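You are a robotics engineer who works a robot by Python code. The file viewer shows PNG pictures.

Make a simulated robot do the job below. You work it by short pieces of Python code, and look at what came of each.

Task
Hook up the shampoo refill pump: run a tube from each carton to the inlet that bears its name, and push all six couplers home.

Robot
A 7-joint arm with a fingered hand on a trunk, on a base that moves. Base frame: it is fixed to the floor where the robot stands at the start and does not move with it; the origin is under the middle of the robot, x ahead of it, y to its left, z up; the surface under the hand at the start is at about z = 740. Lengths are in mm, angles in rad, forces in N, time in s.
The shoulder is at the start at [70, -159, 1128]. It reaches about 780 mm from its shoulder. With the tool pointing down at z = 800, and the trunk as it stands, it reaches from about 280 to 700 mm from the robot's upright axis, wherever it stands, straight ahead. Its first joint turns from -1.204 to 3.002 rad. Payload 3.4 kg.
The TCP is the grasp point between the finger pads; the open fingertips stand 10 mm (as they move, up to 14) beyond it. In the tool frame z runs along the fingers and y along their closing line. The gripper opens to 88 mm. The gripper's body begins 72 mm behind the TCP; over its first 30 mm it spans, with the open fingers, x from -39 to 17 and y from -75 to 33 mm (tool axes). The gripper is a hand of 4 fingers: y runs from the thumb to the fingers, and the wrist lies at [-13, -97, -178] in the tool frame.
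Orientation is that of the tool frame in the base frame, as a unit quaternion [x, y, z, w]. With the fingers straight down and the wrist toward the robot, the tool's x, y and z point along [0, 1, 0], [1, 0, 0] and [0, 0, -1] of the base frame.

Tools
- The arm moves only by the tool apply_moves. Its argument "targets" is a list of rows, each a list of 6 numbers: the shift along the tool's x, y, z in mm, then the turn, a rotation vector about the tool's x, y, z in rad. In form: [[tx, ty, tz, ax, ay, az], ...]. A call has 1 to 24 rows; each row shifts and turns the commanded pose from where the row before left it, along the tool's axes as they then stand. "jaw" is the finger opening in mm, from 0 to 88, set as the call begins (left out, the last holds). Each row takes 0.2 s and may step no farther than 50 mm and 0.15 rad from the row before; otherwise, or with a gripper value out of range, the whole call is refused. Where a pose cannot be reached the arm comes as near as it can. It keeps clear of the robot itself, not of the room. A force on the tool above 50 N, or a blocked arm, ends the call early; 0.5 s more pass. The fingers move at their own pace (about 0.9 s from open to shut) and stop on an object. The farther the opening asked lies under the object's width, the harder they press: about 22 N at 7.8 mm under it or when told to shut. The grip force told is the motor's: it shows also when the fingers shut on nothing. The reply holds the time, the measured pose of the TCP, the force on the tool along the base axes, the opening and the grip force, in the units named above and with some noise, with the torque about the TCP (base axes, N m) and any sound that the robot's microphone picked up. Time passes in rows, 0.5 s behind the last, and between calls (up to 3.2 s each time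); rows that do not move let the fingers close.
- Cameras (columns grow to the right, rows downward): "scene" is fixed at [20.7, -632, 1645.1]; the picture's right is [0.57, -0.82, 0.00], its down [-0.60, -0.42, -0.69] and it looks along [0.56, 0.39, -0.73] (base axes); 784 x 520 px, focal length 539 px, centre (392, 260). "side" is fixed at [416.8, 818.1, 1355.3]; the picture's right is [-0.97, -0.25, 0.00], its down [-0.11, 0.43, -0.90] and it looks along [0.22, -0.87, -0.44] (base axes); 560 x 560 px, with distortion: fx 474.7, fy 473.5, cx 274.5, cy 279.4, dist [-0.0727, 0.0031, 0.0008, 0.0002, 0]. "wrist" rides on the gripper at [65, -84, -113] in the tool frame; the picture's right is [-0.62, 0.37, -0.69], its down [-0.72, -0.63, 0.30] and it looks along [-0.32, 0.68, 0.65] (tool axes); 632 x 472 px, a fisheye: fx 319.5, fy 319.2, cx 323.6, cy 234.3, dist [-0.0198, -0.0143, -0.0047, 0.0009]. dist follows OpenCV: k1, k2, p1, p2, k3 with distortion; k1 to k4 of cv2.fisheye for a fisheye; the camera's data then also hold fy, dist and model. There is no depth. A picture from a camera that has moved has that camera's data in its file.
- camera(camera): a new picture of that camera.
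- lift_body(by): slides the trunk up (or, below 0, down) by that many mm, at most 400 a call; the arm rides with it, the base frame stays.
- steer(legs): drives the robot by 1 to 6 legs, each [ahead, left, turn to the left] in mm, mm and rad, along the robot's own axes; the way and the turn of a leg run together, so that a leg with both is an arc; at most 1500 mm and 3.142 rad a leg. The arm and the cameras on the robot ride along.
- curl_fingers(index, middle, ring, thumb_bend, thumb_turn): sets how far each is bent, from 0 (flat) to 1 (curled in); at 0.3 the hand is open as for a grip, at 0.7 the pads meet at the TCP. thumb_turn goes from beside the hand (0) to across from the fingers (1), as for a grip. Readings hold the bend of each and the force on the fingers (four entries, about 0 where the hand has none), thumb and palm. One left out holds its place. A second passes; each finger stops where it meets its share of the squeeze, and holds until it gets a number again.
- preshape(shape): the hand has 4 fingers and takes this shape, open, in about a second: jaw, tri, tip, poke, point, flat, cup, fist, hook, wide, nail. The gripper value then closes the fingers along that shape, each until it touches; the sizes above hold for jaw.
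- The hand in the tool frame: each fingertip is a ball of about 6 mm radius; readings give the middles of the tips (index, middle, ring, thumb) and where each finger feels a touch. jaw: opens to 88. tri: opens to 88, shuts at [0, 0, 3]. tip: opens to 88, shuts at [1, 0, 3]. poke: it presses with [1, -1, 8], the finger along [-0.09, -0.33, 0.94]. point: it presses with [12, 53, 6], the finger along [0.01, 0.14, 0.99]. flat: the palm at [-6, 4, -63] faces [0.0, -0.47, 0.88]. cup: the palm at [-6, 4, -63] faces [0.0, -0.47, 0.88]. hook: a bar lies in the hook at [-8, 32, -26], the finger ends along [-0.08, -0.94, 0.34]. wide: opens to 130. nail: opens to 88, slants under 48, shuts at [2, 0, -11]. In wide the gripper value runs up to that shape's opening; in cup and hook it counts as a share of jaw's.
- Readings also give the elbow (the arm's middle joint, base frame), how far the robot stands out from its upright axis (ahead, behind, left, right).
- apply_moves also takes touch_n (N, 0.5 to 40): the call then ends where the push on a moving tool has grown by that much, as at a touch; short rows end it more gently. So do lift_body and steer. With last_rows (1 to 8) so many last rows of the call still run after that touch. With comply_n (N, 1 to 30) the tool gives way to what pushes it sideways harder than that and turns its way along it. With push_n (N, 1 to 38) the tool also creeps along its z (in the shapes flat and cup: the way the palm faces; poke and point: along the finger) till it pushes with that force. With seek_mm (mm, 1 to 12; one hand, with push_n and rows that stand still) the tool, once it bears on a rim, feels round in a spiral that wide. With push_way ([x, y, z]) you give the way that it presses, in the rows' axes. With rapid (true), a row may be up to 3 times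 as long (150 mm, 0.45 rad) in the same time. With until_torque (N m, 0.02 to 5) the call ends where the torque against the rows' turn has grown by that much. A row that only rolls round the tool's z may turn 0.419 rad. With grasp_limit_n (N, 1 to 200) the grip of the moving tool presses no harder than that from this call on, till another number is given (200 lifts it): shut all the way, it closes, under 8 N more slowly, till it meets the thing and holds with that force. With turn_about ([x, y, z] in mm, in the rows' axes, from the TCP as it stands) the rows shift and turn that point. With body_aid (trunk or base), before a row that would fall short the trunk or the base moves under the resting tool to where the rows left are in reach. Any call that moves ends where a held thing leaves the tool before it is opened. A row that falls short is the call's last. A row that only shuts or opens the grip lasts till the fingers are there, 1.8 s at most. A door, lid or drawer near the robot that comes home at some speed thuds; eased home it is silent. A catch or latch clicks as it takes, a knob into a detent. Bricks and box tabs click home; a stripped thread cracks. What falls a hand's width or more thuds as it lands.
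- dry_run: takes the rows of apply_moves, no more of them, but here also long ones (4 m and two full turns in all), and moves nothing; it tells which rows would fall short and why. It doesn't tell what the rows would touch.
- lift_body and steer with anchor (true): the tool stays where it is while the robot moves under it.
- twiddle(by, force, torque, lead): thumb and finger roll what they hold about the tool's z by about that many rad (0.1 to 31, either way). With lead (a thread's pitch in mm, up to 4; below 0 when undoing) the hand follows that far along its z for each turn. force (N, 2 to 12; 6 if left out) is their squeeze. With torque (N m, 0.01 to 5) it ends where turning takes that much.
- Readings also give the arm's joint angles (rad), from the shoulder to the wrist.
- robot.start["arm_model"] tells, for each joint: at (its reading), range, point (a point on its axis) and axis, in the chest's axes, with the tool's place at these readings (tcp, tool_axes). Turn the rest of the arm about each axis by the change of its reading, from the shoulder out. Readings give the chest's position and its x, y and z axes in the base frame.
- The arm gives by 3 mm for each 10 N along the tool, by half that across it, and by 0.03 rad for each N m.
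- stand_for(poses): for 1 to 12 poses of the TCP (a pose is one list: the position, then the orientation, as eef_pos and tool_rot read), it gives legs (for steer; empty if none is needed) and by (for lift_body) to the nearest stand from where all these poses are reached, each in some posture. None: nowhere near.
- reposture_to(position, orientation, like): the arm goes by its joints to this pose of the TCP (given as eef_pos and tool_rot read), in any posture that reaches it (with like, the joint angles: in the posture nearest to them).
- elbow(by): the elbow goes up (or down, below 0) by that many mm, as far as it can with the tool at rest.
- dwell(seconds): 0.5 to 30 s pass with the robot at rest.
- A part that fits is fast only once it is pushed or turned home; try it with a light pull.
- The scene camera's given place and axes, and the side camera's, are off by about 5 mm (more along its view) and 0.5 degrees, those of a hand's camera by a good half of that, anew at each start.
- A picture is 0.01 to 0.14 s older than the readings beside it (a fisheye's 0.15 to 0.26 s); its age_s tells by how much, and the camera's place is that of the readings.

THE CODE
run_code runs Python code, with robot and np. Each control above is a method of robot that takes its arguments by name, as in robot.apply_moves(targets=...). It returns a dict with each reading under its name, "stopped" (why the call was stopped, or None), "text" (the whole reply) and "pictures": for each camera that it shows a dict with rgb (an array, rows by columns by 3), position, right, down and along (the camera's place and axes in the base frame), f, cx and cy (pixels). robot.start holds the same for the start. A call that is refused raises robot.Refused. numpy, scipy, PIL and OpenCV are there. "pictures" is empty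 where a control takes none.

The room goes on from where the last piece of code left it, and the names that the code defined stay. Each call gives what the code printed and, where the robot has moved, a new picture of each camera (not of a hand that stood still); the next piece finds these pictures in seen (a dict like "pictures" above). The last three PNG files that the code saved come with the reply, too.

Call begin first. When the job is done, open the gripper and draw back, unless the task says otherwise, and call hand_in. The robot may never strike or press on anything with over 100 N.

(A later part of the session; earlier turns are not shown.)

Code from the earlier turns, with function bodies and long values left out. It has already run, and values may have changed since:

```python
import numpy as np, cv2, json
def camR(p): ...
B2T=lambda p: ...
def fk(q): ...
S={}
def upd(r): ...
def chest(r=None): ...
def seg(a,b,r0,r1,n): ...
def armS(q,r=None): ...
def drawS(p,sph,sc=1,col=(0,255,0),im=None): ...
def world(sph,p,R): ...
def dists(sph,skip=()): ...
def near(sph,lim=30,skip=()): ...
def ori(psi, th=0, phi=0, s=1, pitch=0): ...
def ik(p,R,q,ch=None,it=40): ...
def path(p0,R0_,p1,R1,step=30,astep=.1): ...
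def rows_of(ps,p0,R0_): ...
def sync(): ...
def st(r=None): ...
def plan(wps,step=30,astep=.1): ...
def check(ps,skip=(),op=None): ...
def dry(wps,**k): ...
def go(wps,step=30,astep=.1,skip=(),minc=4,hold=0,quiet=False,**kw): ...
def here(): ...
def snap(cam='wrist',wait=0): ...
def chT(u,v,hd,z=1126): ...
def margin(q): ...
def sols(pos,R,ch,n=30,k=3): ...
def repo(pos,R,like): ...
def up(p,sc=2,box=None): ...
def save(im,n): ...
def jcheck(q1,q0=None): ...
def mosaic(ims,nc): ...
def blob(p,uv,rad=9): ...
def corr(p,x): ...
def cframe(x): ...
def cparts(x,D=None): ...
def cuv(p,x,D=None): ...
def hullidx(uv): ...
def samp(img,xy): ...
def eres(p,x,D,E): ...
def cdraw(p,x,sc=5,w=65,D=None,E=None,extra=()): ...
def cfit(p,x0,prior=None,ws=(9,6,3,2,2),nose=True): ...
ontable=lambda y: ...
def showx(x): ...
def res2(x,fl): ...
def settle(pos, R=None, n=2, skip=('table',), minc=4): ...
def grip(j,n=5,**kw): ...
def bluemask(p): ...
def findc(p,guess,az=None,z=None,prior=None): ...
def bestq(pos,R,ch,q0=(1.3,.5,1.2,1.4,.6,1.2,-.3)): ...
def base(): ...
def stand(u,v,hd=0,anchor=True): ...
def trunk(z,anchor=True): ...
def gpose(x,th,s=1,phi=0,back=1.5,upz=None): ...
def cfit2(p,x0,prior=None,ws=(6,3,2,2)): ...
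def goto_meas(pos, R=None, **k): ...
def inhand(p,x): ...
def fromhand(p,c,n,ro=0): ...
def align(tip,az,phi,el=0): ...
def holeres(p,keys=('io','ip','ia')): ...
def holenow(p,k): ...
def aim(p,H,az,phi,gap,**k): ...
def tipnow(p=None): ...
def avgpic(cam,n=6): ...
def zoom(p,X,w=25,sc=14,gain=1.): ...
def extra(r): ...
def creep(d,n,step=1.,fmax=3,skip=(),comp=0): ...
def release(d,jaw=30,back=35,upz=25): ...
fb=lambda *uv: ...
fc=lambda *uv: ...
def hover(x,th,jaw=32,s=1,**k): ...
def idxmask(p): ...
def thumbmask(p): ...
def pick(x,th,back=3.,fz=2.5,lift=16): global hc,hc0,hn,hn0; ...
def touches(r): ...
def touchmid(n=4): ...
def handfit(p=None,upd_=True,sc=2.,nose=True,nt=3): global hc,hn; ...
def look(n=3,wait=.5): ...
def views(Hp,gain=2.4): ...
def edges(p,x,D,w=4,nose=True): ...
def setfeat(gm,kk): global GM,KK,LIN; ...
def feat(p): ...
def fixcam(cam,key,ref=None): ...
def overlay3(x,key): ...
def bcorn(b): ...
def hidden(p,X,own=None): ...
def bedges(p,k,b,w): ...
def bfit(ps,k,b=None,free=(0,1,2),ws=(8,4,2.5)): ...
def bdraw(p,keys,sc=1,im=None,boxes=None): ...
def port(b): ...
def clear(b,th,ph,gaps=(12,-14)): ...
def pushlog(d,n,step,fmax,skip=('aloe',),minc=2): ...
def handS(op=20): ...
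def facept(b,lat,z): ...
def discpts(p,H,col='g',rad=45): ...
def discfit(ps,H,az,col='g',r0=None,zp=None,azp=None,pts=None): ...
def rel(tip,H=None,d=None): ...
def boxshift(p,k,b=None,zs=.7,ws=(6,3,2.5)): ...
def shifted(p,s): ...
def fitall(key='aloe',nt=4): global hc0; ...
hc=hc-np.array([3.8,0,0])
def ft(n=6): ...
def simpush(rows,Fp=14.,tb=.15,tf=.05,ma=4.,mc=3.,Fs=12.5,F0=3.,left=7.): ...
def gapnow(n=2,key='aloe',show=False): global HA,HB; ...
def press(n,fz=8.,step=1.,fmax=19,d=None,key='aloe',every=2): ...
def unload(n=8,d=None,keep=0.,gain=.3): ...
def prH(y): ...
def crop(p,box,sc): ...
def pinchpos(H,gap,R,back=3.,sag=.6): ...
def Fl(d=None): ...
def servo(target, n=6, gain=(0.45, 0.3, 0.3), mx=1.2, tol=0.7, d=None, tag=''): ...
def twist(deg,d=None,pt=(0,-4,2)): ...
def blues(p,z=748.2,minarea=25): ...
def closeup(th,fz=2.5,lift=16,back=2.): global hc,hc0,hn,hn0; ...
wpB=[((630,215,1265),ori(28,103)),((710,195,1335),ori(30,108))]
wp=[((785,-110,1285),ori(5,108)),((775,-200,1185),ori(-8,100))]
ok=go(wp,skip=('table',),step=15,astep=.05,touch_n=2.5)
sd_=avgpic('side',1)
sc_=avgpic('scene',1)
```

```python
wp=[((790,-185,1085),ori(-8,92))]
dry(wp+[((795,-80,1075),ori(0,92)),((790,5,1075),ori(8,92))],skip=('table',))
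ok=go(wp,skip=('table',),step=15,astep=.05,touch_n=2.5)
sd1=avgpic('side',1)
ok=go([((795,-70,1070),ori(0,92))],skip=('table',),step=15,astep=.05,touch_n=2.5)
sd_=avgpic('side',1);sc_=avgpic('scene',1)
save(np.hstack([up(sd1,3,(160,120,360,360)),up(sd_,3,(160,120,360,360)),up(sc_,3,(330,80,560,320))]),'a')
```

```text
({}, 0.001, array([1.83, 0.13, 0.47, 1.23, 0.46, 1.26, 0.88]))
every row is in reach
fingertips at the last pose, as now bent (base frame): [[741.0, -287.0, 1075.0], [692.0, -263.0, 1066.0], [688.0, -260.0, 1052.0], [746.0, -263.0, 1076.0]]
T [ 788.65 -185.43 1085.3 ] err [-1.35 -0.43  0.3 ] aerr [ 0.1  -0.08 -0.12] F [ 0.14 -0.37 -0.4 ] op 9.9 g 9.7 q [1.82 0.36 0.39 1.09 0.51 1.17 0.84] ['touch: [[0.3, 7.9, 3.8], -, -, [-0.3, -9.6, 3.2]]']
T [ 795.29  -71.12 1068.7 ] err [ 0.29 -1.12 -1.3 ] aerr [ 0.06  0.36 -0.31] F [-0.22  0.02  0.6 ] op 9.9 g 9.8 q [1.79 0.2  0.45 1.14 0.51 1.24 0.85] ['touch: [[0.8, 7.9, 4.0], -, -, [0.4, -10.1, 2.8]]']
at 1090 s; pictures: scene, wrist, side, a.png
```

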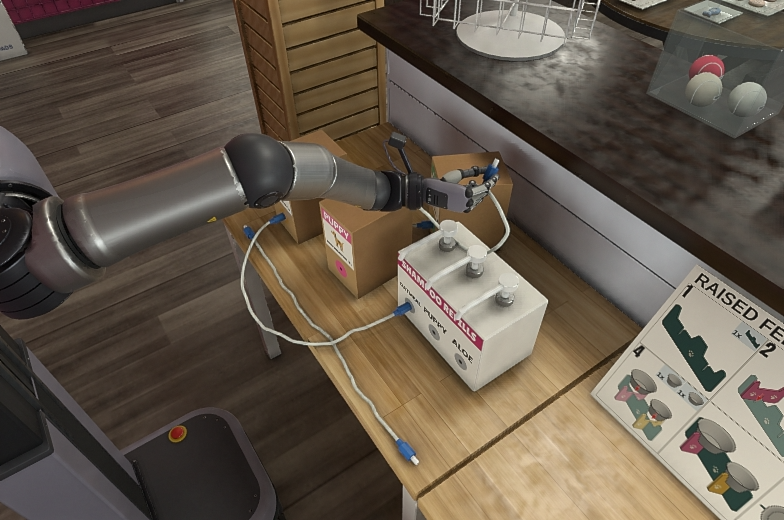

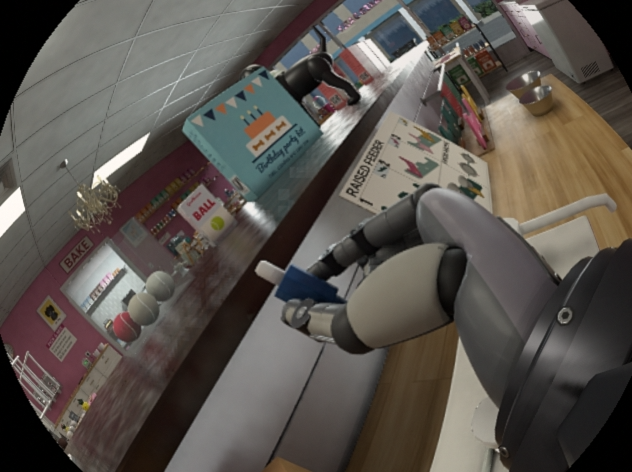

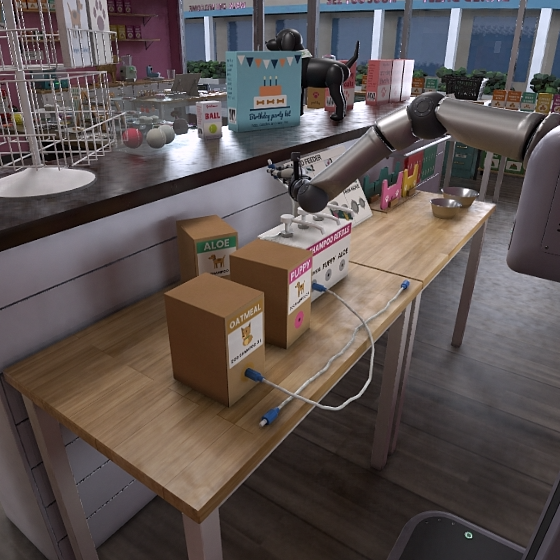

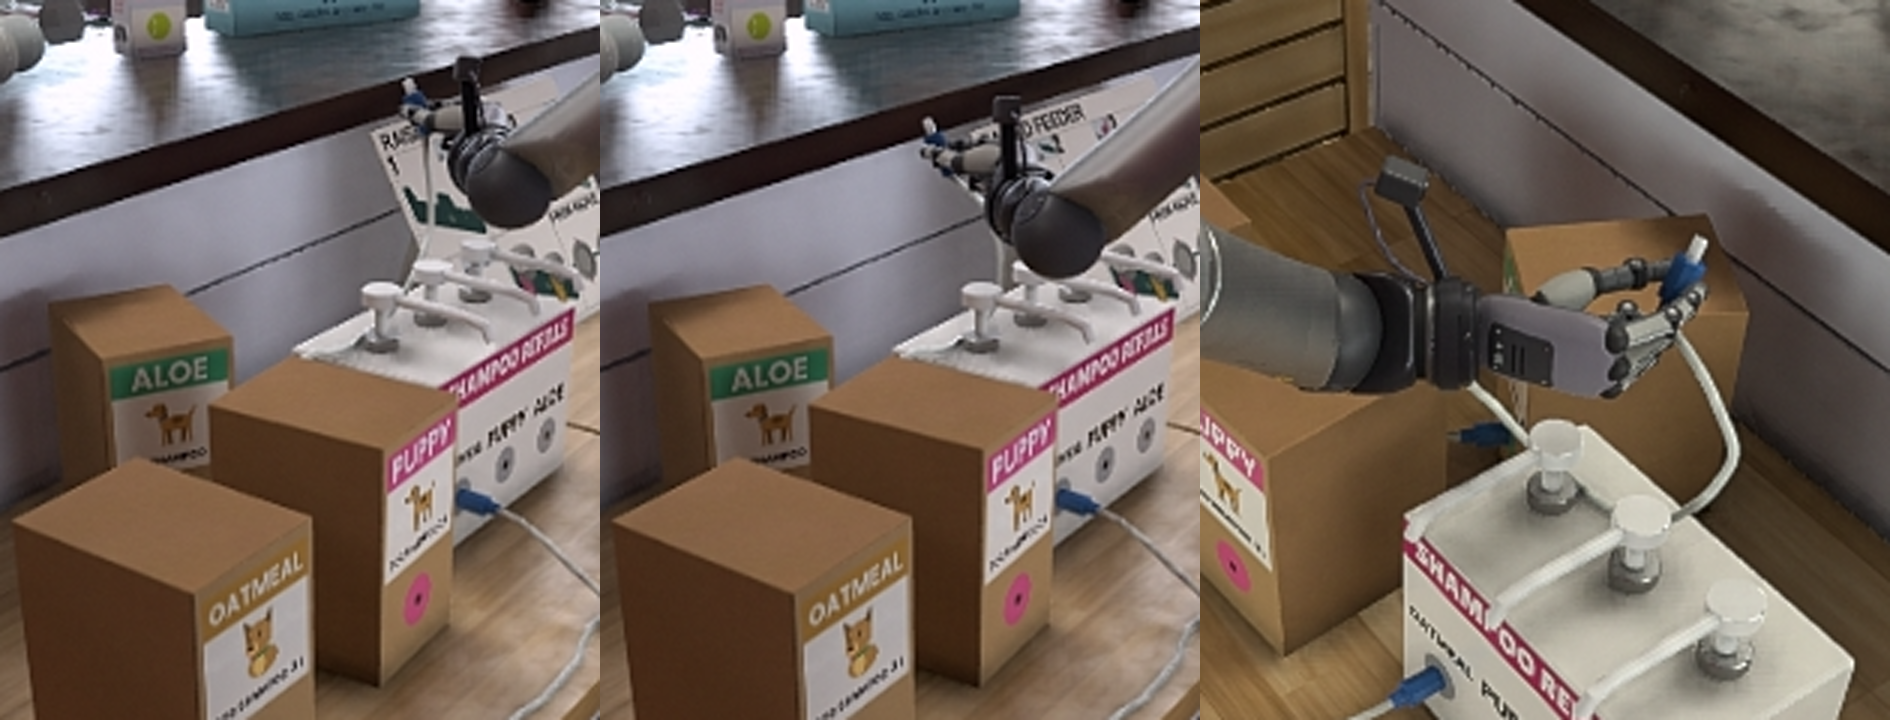

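```python
wp=[((800,30,1085),ori(10,92)),((800,105,1100),ori(18,92))]
dry(wp,skip=('table',))
ok=go(wp,skip=('table',),step=15,astep=.05,touch_n=2.5)
sd_=avgpic('side',1);sc_=avgpic('scene',1)
save(np.hstack([up(sd_,3,(160,120,360,360)),up(sc_,3,(330,80,560,320))]),'a')
```

```text
({}, 0.001, array([ 1.84, -0.  ,  0.54,  1.16,  0.45,  1.17,  0.82]))
every row is in reach
fingertips at the last pose, as now bent (base frame): [[789.0, -197.0, 1100.0], [736.0, -182.0, 1091.0], [731.0, -179.0, 1077.0], [789.0, -172.0, 1100.0]]
T [ 799.71  105.35 1099.6 ] err [-0.29  0.35 -0.4 ] aerr [-0.09 -0.06 -0.28] F [0.32 0.01 0.3 ] op 9.9 g 10.0 q [ 1.84 -0.    0.55  1.15  0.45  1.18  0.81] ['touch: [[0.6, 7.8, 4.2], -, -, [0.2, -10.3, 2.7]]']
at 1098 s; pictures: scene, wrist, side, a.png
```

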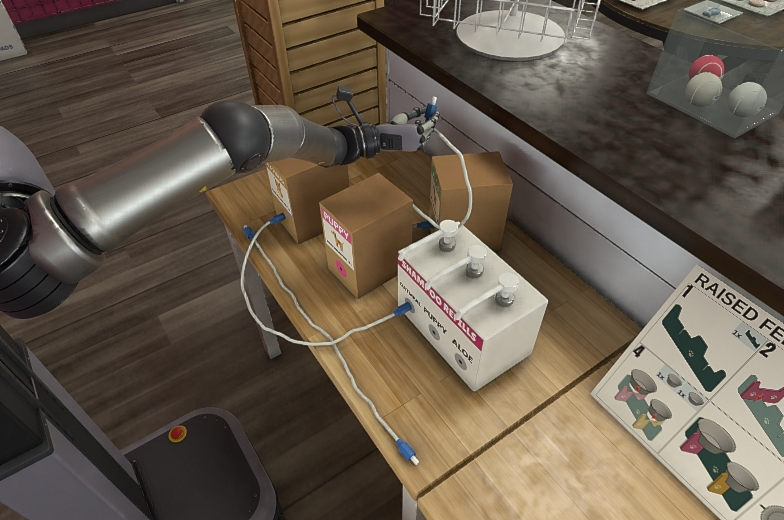

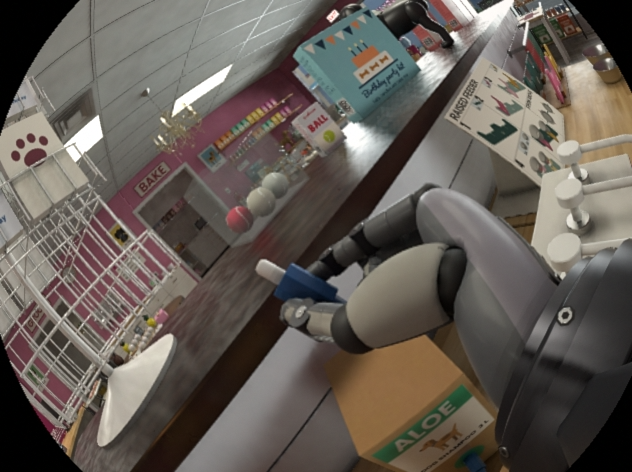

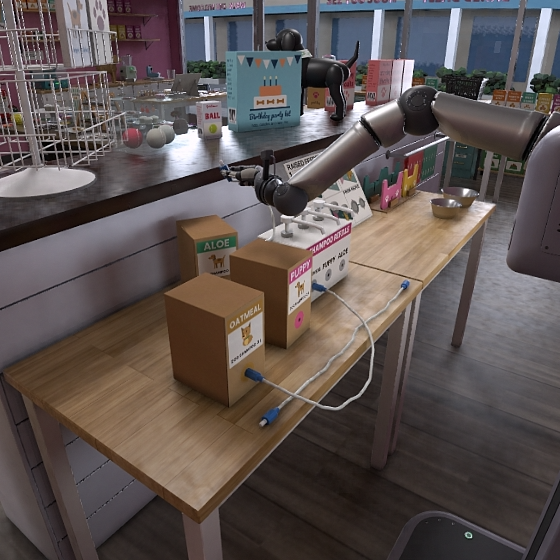

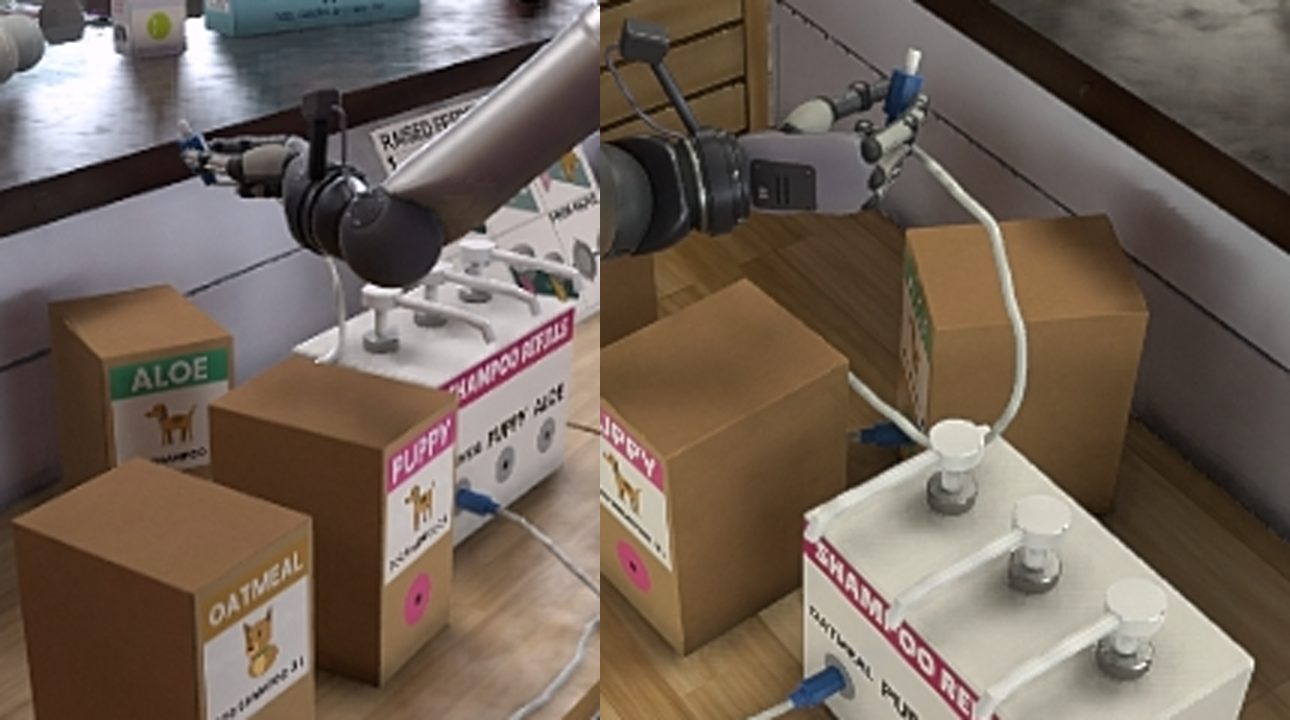

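```python
wp=[((770,135,1100),ori(18,90)),((680,115,1090),ori(12,85))]
dry(wp,skip=('table',))
ok=go(wp,skip=('table',),step=15,astep=.05,touch_n=2.5)
sd_=avgpic('side',1);sc_=avgpic('scene',1)
save(np.hstack([up(sd_,3,(160,120,360,360)),up(sc_,3,(300,80,530,320))]),'a')
```

```text
({}, 0.001, array([2.04, 0.04, 0.63, 1.74, 0.64, 1.55, 0.84]))
every row is in reach
fingertips at the last pose, as now bent (base frame): [[679.0, -145.0, 1089.0], [627.0, -124.0, 1087.0], [621.0, -121.0, 1074.0], [682.0, -121.0, 1089.0]]
T [ 681.18  113.81 1089.1 ] err [ 1.18 -1.19 -0.9 ] aerr [-0.13 -0.08 -0.2 ] F [-0.21 -0.29  0.4 ] op 9.9 g 10.1 q [2.06 0.02 0.61 1.73 0.66 1.54 0.85] ['touch: [[-0.6, 7.4, 4.2], -, -, [1.1, -9.4, 2.6]]']
at 1104 s; pictures: scene, wrist, side, a.png
```

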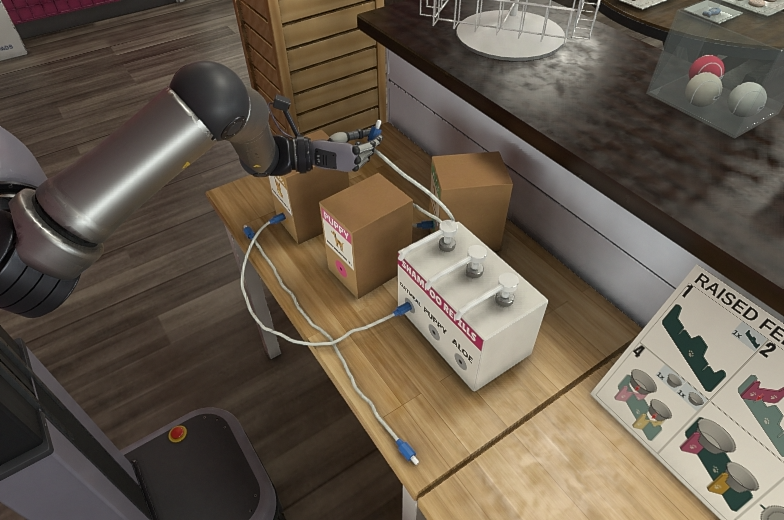

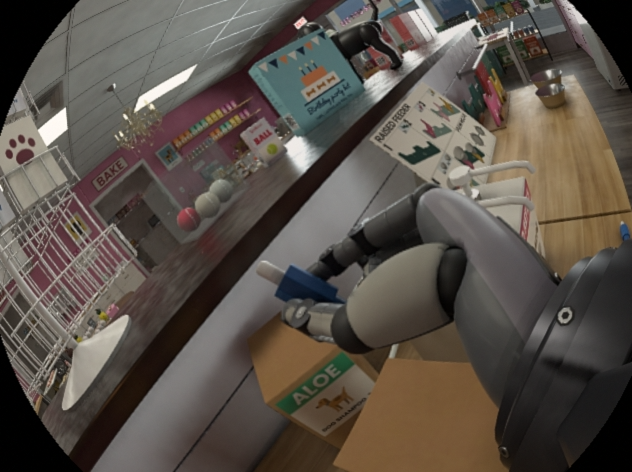

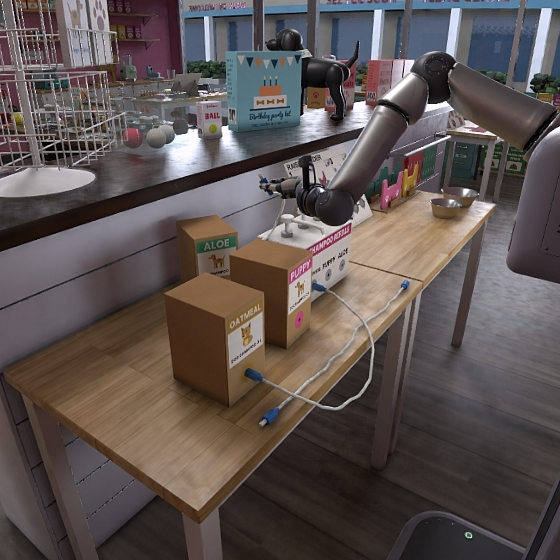

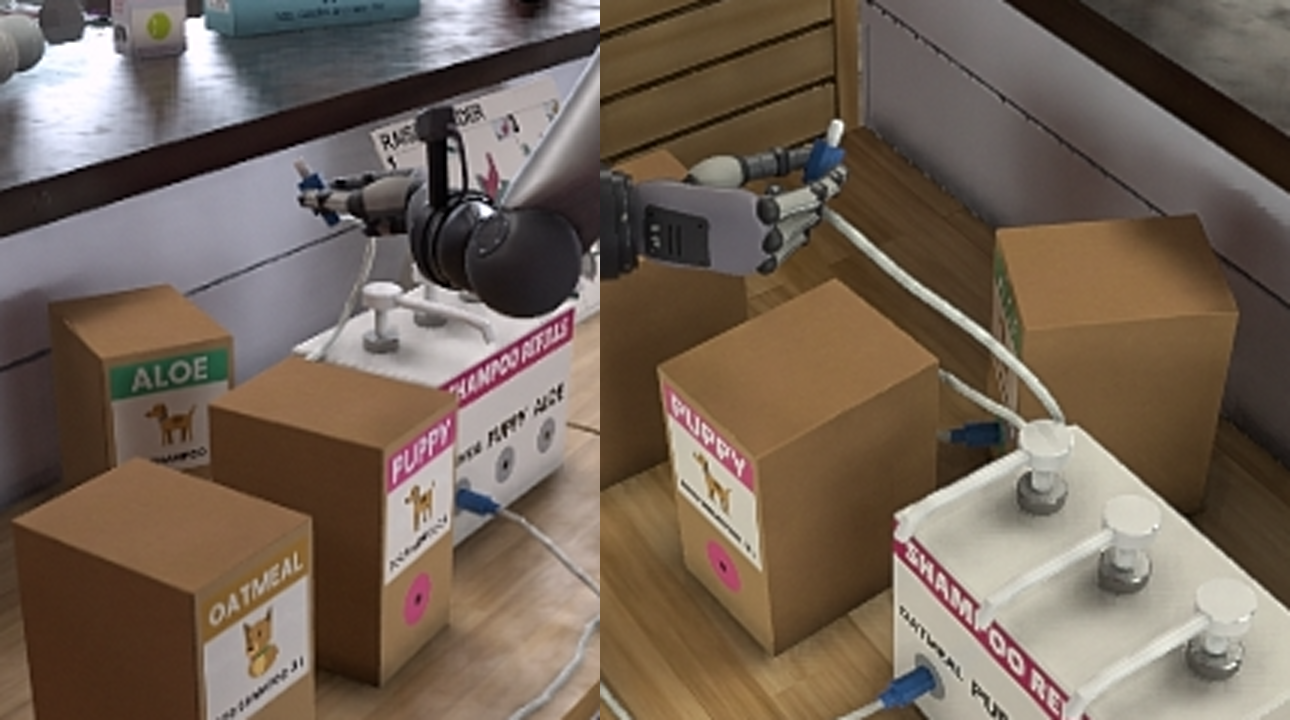

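```python
stand(-40,150,0,anchor=True)
wp=[((590,85,1070),ori(5,88)),((530,50,1020),ori(-5,88))]
dry(wp,skip=('table',))
ok=go(wp,skip=('table',),step=15,astep=.05,touch_n=2.5)
sd_=avgpic('side',1);sc_=avgpic('scene',1)
save(np.hstack([up(sd_,3,(180,140,380,380)),up(sc_,3,(280,120,510,360))]),'a')
```

```text
T [ 682.1   115.34 1088.8 ] err [0. 0. 0.] aerr [0. 0. 0.] F [-0.14 -0.48  0.3 ] op 9.9 g 10.3 q [ 1.89 -0.05  0.59  1.22  0.65  1.26  0.67] ['touch: [[0.7, 8.4, 4.0], -, -, [0.4, -10.1, 2.8]]']
base [-39.31 152.48  -0.06] 1201.0 [735.0, 244.0, 265.0, 256.0]
({}, 0.001, array([1.85, 0.02, 0.58, 1.73, 0.78, 1.86, 1.05]))
every row is in reach
fingertips at the last pose, as now bent (base frame): [[512.0, -153.0, 1021.0], [468.0, -118.0, 1015.0], [464.0, -114.0, 1002.0], [522.0, -130.0, 1022.0]]
T [ 528.78   49.5  1020.3 ] err [-1.22 -0.5   0.3 ] aerr [ 0.13 -0.07  0.06] F [ 0.31 -0.53 -0.1 ] op 10.0 g 9.9 q [ 1.88 -0.05  0.52  1.73  0.85  1.81  1.11] ['touch: [[0.4, 8.0, 3.9], -, -, [1.0, -10.0, 3.7]]']
at 1115 s; pictures: scene, wrist, side, a.png
```

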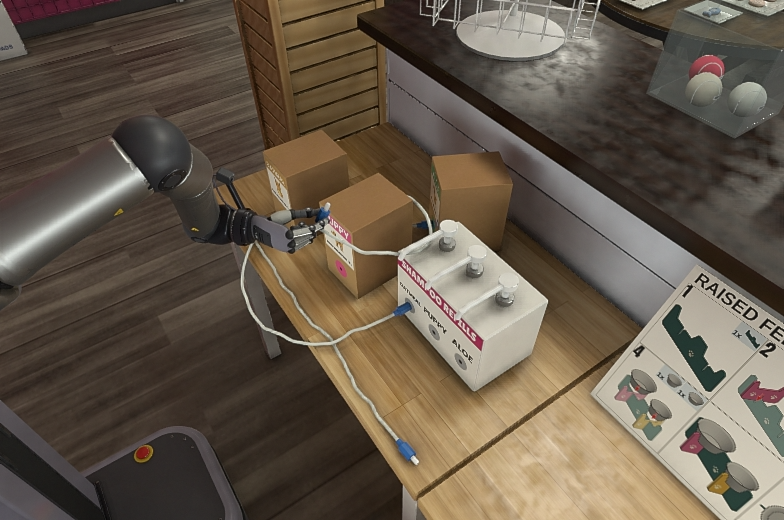

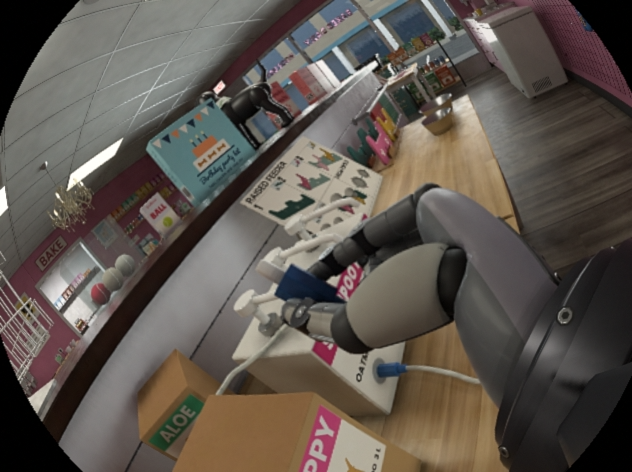

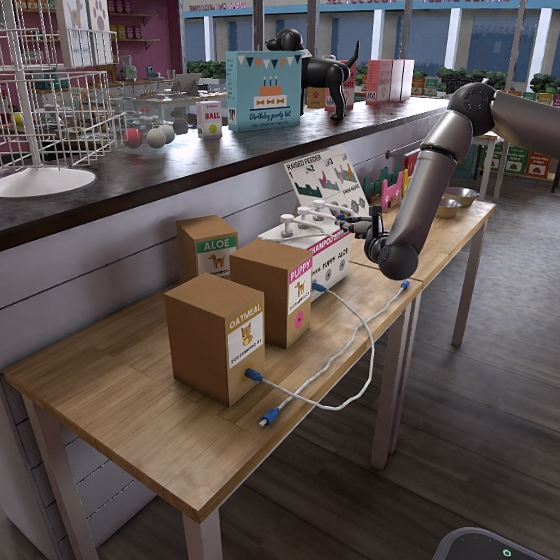

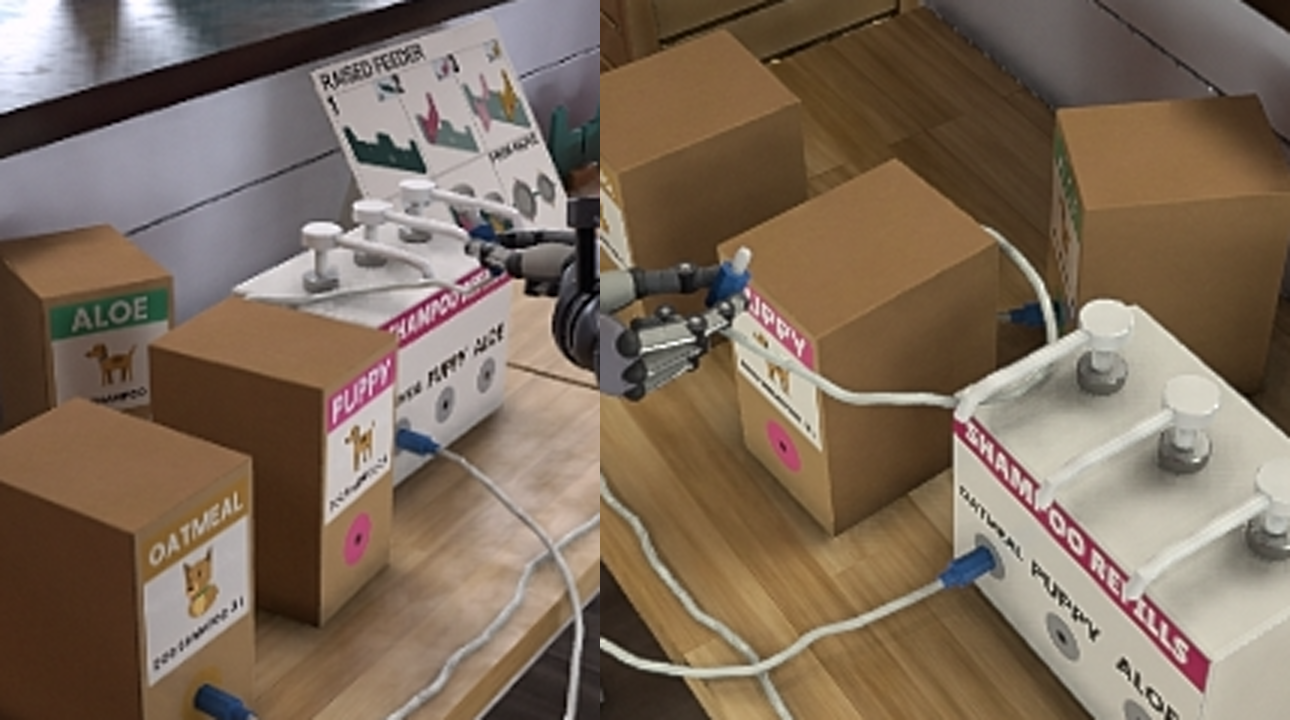

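```python
stand(-200,200,0,anchor=True)
wp=[((460,95,965),ori(0,88)),((390,105,905),ori(0,88))]
dry(wp+[((320,90,880),ori(0,88))],skip=('table',))
ok=go(wp,skip=('table',),step=15,astep=.05,touch_n=2.5)
sd_=avgpic('side',1);sc_=avgpic('scene',1)
save(np.hstack([up(sd_,3,(200,160,420,400)),up(sc_,3,(240,140,490,380))]),'a')
```

```text
T [ 532.3    49.55 1018.9 ] err [0. 0. 0.] aerr [0. 0. 0.] F [ 0.64 -0.29 -0.6 ] op 10.5 g 10.0 q [ 1.64 -0.04  0.43  0.93  0.76  1.32  0.75] ['touch: [[-0.3, 8.2, 4.4], -, -, [-0.9, -10.0, 2.5]]']
base [-196.75  200.29   -0.11] 1203.7 [741.0, 250.0, 257.0, 236.0]
({}, 0.001, array([ 1.46, -0.1 ,  0.38,  1.54,  0.68,  1.87,  1.31]))
every row is in reach
fingertips at the last pose, as now bent (base frame): [[329.0, -41.0, 881.0], [283.0, -10.0, 876.0], [279.0, -6.0, 862.0], [336.0, -17.0, 881.0]]
T [388.79 104.9  905.  ] err [-1.21 -0.1   0.  ] aerr [ 0.05 -0.02  0.2 ] F [ 0.47 -1.53 -1.1 ] op 10.5 g 9.5 q [ 1.51 -0.12  0.41  1.36  0.68  1.7   1.14] ['touch: [[-0.1, 8.1, 3.9], -, -, [1.6, -9.0, 3.1]]']
at 1127 s; pictures: scene, wrist, side, a.png
```

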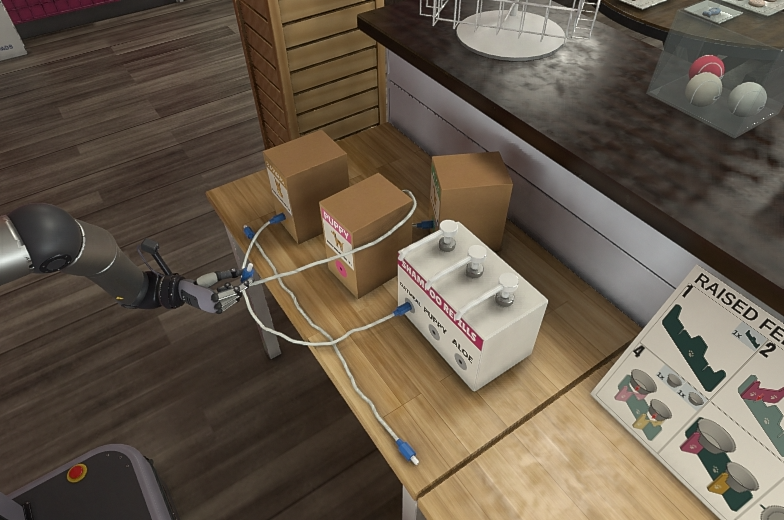

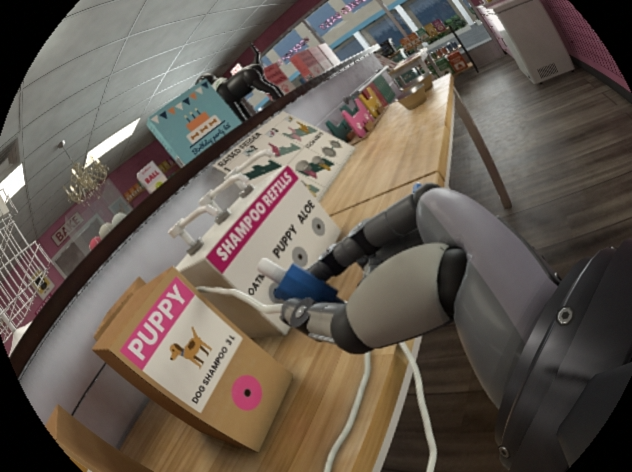

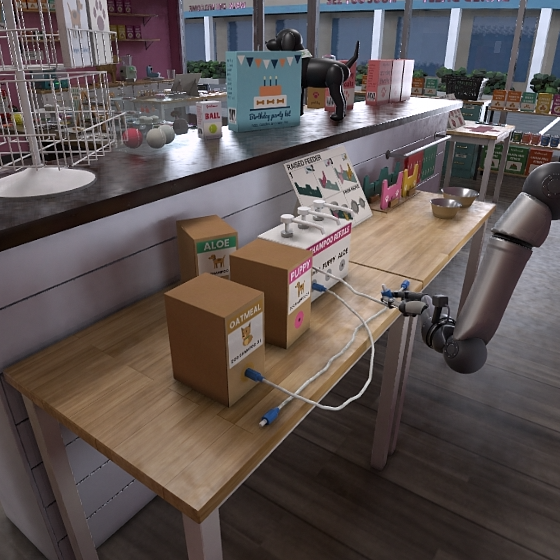

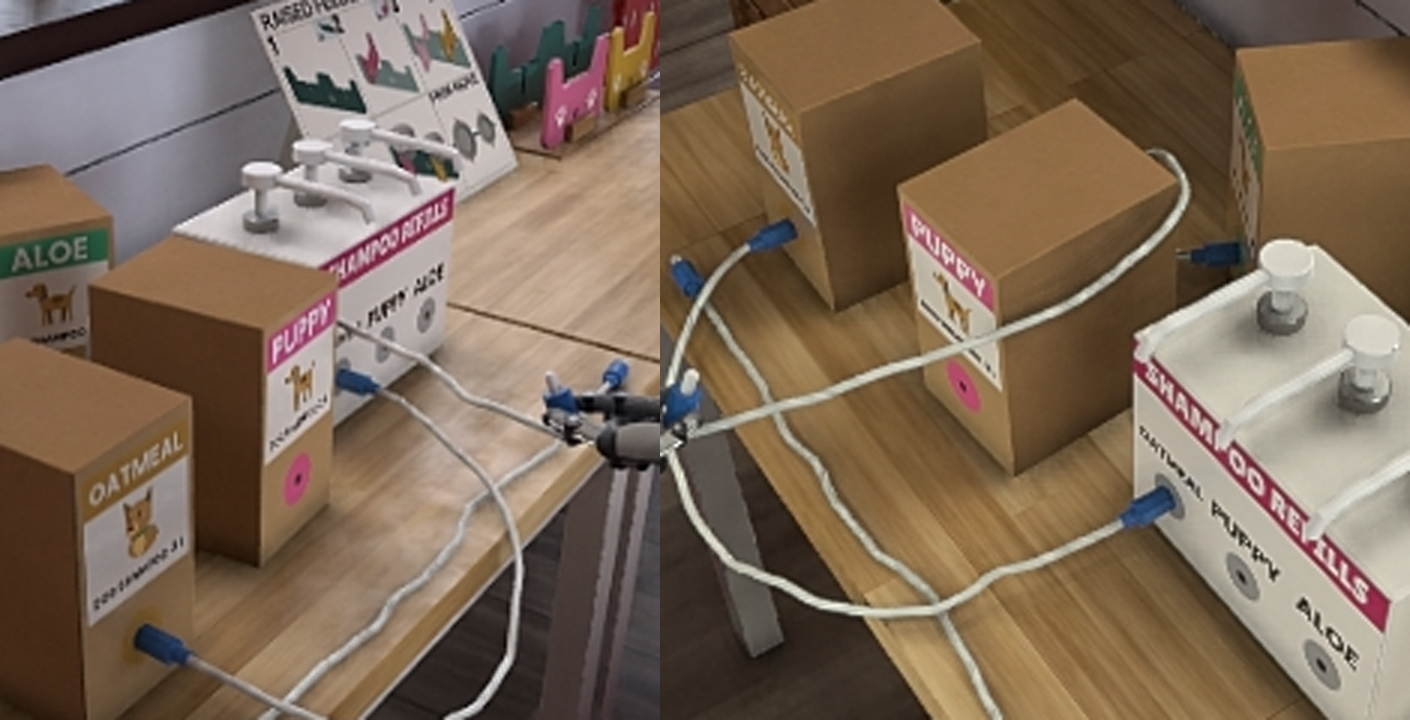

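```python
wp=[((400,10,830),ori(-10,80)),((375,-15,805),ori(-15,80))]
dry(wp+[((330,-25,800),ori(-15,80))],skip=('table',))
ok=go(wp,skip=('table',),step=10,astep=.05,touch_n=3)
if ok: ok=go([((335,-25,800),ori(-15,80))],skip=('table',),step=5,astep=.05,touch_n=2.5)
upd(robot.dwell(seconds=1));print(B2T(S['r']['mean force']),B2T(S['p']))
sd_=avgpic('side',1);sc_=avgpic('scene',1)
save(np.hstack([up(sd_,3,(200,160,420,400)),up(sc_,3,(240,140,490,380))]),'a')
```

```text
({}, 0.001, array([1.27, 0.06, 0.36, 1.23, 0.75, 1.63, 1.22]))
every row is in reach
fingertips at the last pose, as now bent (base frame): [[295.0, -152.0, 800.0], [258.0, -109.0, 803.0], [253.0, -104.0, 790.0], [309.0, -131.0, 802.0]]
T [371.57 -15.35 805.  ] err [-3.43 -0.35  0.  ] aerr [ 0.02 -0.03  0.09] F [ 0.   0.  -0.3] op 10.5 g 9.7 q [1.25 0.03 0.38 1.05 0.76 1.55 1.09] ['touch: [[0.2, 8.5, 3.6], -, -, [0.2, -9.7, 2.9]]']
T [335.45 -24.47 801.4 ] err [0.45 0.53 1.4 ] aerr [ 0.11 -0.02  0.16] F [ 0.26 -0.12 -0.4 ] op 10.6 g 10.4 q [1.28 0.07 0.36 1.23 0.74 1.63 1.2 ] ['touch: [[0.0, 7.5, 4.8], -, -, [1.6, -10.1, 3.4]]']
[0.62 0.   0.19] [335.36 -24.51 801.4 ]
at 1138 s; pictures: scene, wrist, side, a.png
```

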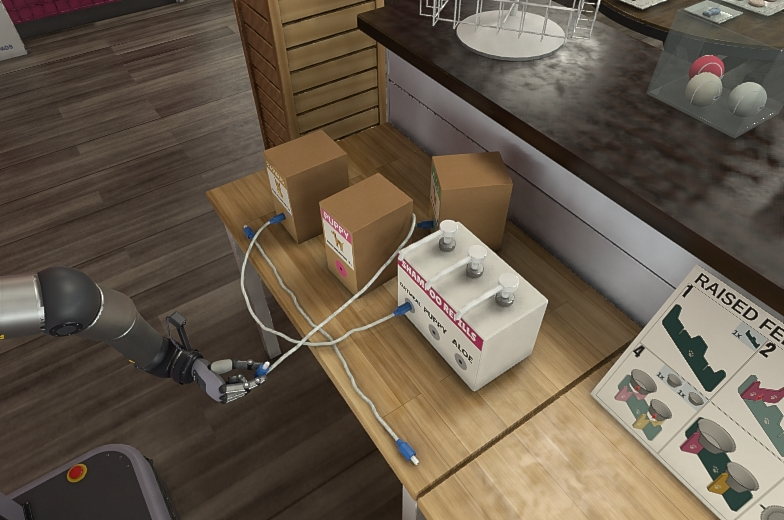

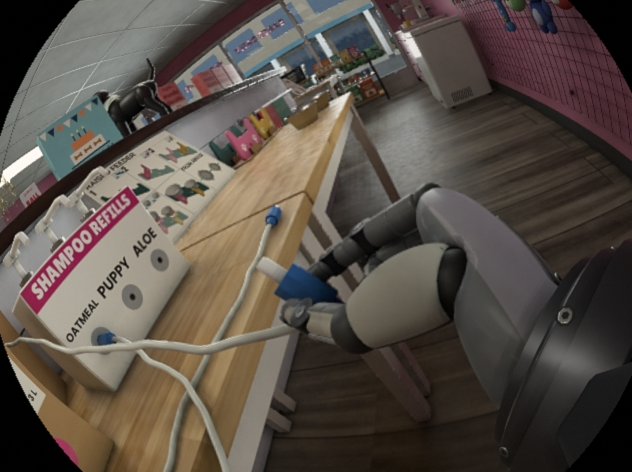

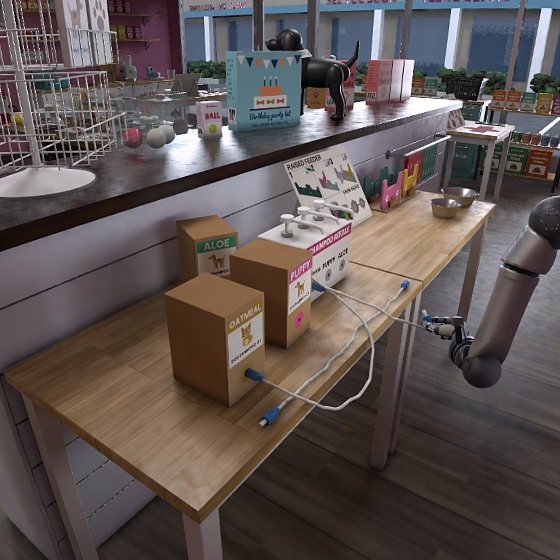

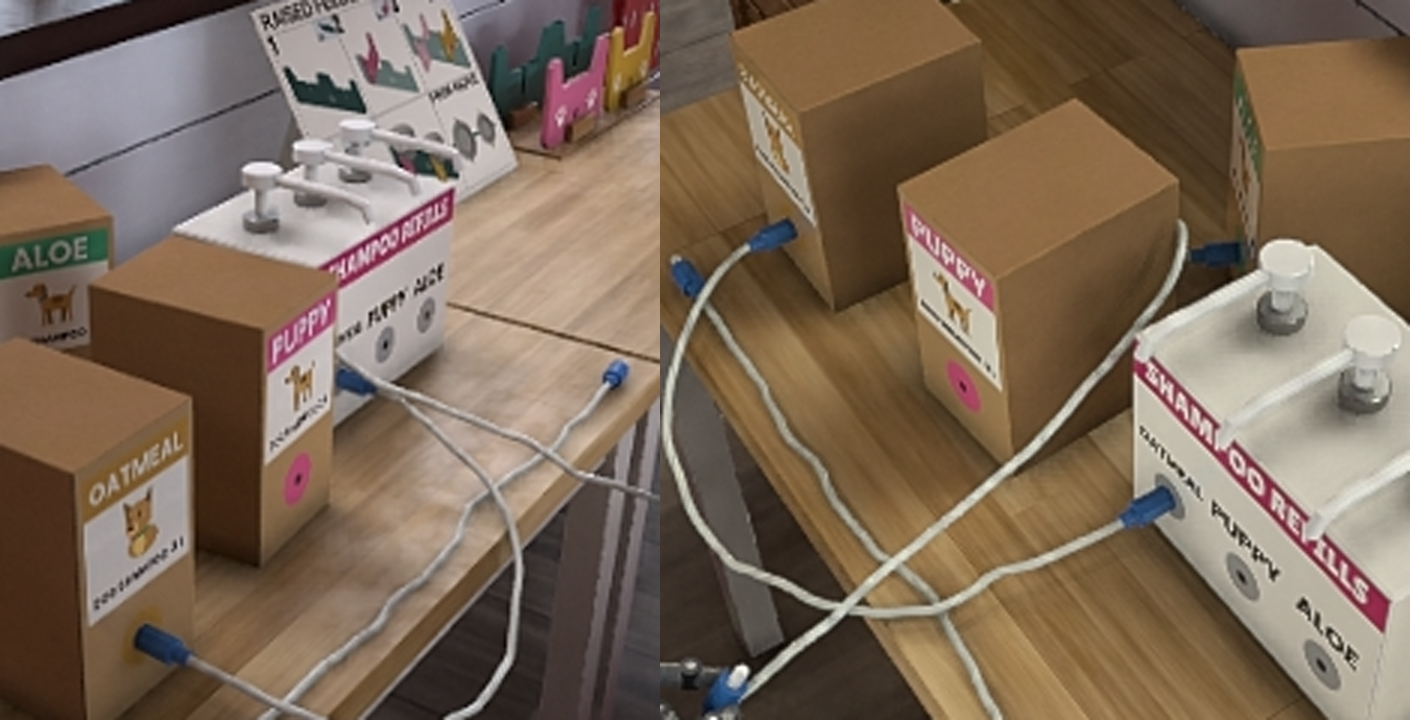

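```python
for i in range(12):
    go([(here()+[-5,-.5,-1],None)],skip=('table',),hold=3,quiet=True)
    F=B2T(S['r']['mean force']);print(B2T(S['p']),F)
    if F[0]>1.8: break
sd_=avgpic('side',1);sc_=avgpic('scene',1)
save(np.hstack([up(sd_,3,(200,160,420,400)),up(sc_,3,(240,140,490,380))]),'a')
```

```text
[328.86 -26.55 800.8 ] [ 0.17  0.1  -0.08]
[323.77 -26.66 798.9 ] [ 0.69 -0.26 -0.44]
[317.95 -26.84 798.6 ] [ 0.33 -0.05  0.09]
[313.61 -27.53 796.8 ] [ 0.57  0.11 -0.06]
[308.35 -27.18 795.3 ] [ 0.21  0.23 -0.17]
[304.21 -28.11 796.1 ] [ 0.31  0.05 -0.21]
[297.48 -29.27 794.1 ] [0.81 0.18 0.24]
[292.38 -29.07 794.7 ] [ 0.35  0.07 -0.23]
[286.93 -30.5  792.3 ] [ 0.24  0.4  -0.17]
[283.49 -30.73 792.  ] [ 0.13 -0.06  0.15]
[278.37 -30.22 789.9 ] [ 0.26 -0.13  0.16]
[273.71 -31.45 788.4 ] [ 0.8  -0.05  0.11]
at 1149 s; pictures: scene, wrist, side, a.png
```

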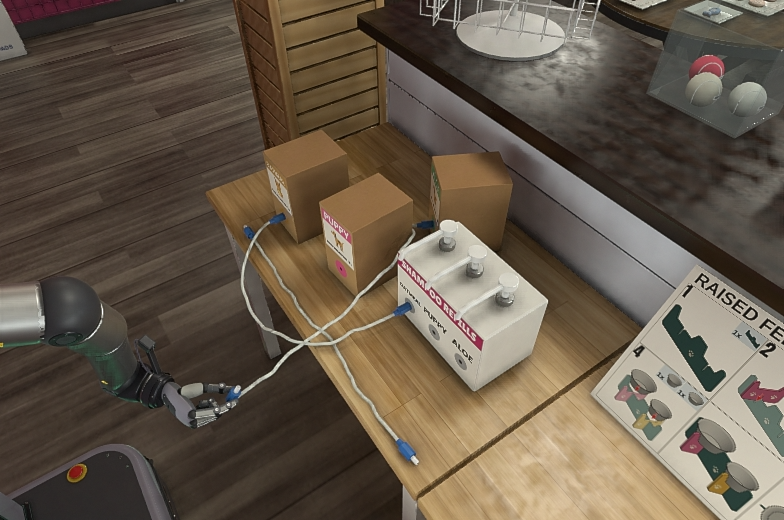

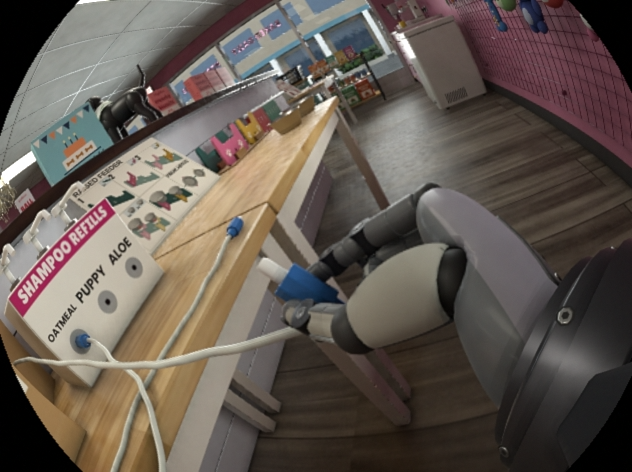

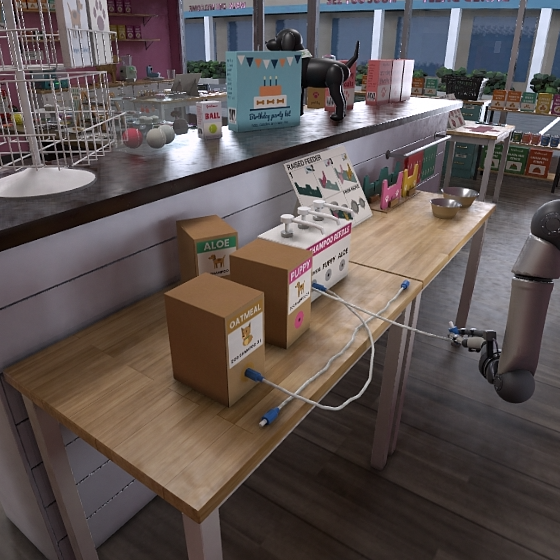

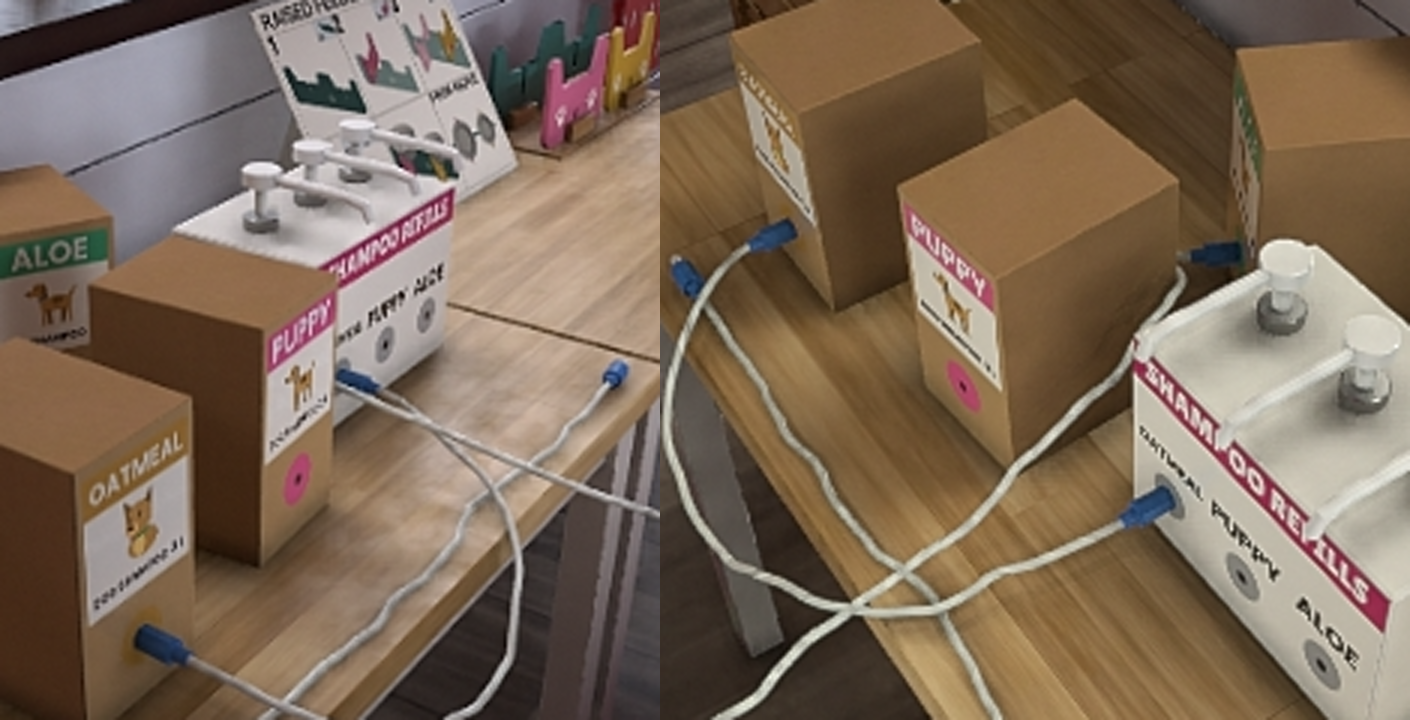

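```python
wp=[((330,-95,825),ori(-35,65)),((385,-150,835),ori(-50,50))]
dry(wp,skip=('table',))
ok=go(wp,skip=('table',),step=15,astep=.05,touch_n=3)
stand(-50,100,0,anchor=True)
wp=[((470,-215,830),ori(-55,38)),((530,-230,810),ori(-40,30))]
dry(wp,skip=('table',))
ok=go(wp,skip=('table',),step=15,astep=.05,touch_n=3)
stand(86,60,0,anchor=True)
p,x,E,tip=handfit(sc=3);hc0=hc.copy();save(cdraw(p,x,E=E),'a')
```

```text
({}, 0.0, array([1.34, 0.24, 0.67, 0.67, 1.33, 1.43, 0.31]))
every row is in reach
fingertips at the last pose, as now bent (base frame): [[296.0, -284.0, 834.0], [293.0, -236.0, 863.0], [290.0, -223.0, 856.0], [319.0, -274.0, 836.0]]
T [ 383.95 -151.85  836.3 ] err [-1.05 -1.85  1.3 ] aerr [0.06 0.1  0.18] F [-0.48 -0.72  0.1 ] op 10.5 g 10.0 q [1.37 0.26 0.67 0.72 1.32 1.44 0.33] ['touch: [[0.0, 8.0, 2.9], -, -, [-0.7, -10.0, 3.1]]']
T [ 383.94 -152.39  836.5 ] err [0. 0. 0.] aerr [0. 0. 0.] F [-0.33  0.3   0.1 ] op 10.6 g 9.2 q [1.55 0.35 0.66 1.6  1.33 1.68 0.98] ['touch: [[0.3, 8.2, 3.3], -, -, [1.0, -10.2, 2.8]]']
base [-50.14  98.2    0.12] 1202.1 [490.0, 248.0, 255.0, 312.0]
({'sp1': (15.5, 56)}, 0.001, array([ 1.39,  0.33,  0.75,  0.75,  1.42,  1.33, -0.05]))
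every row is in reach
fingertips at the last pose, as now bent (base frame): [[405.0, -410.0, 806.0], [401.0, -374.0, 850.0], [395.0, -361.0, 847.0], [428.0, -398.0, 808.0]]
T [ 527.83 -229.31  808.4 ] err [-2.17  0.69 -1.6 ] aerr [0.36 0.1  0.09] F [-0.22  0.02 -0.6 ] op 10.6 g 9.6 q [ 1.4   0.33  0.74  0.78  1.42  1.33 -0.04] ['touch: [[0.5, 8.0, 3.7], -, -, [1.1, -10.2, 3.1]]']
T [ 529.86 -231.    808.9 ] err [0. 0. 0.] aerr [0. 0. 0.] F [-0.23 -0.52 -0.5 ] op 10.6 g 9.9 q [1.61 0.54 0.63 1.63 1.28 1.43 0.53] ['touch: [[0.2, 7.7, 3.2], -, -, [0.6, -10.1, 3.1]]']
base [88.18 58.21 -0.06] 1202.0 [522.0, 253.0, 257.0, 366.0]
coupler [ 532.42 -230.9   807.17  -40.88    1.95    7.69] (66, 0.11) hand [ 2.13 -1.2   2.2 ] [0.88 0.01 0.47] pitch 27.9 tip [ 552.92 -248.65  808.09] touch [ -0.2    7.93   3.03   0.93 -10.33   2.8 ]
at 1174 s; pictures: scene, wrist, side, a.png
```

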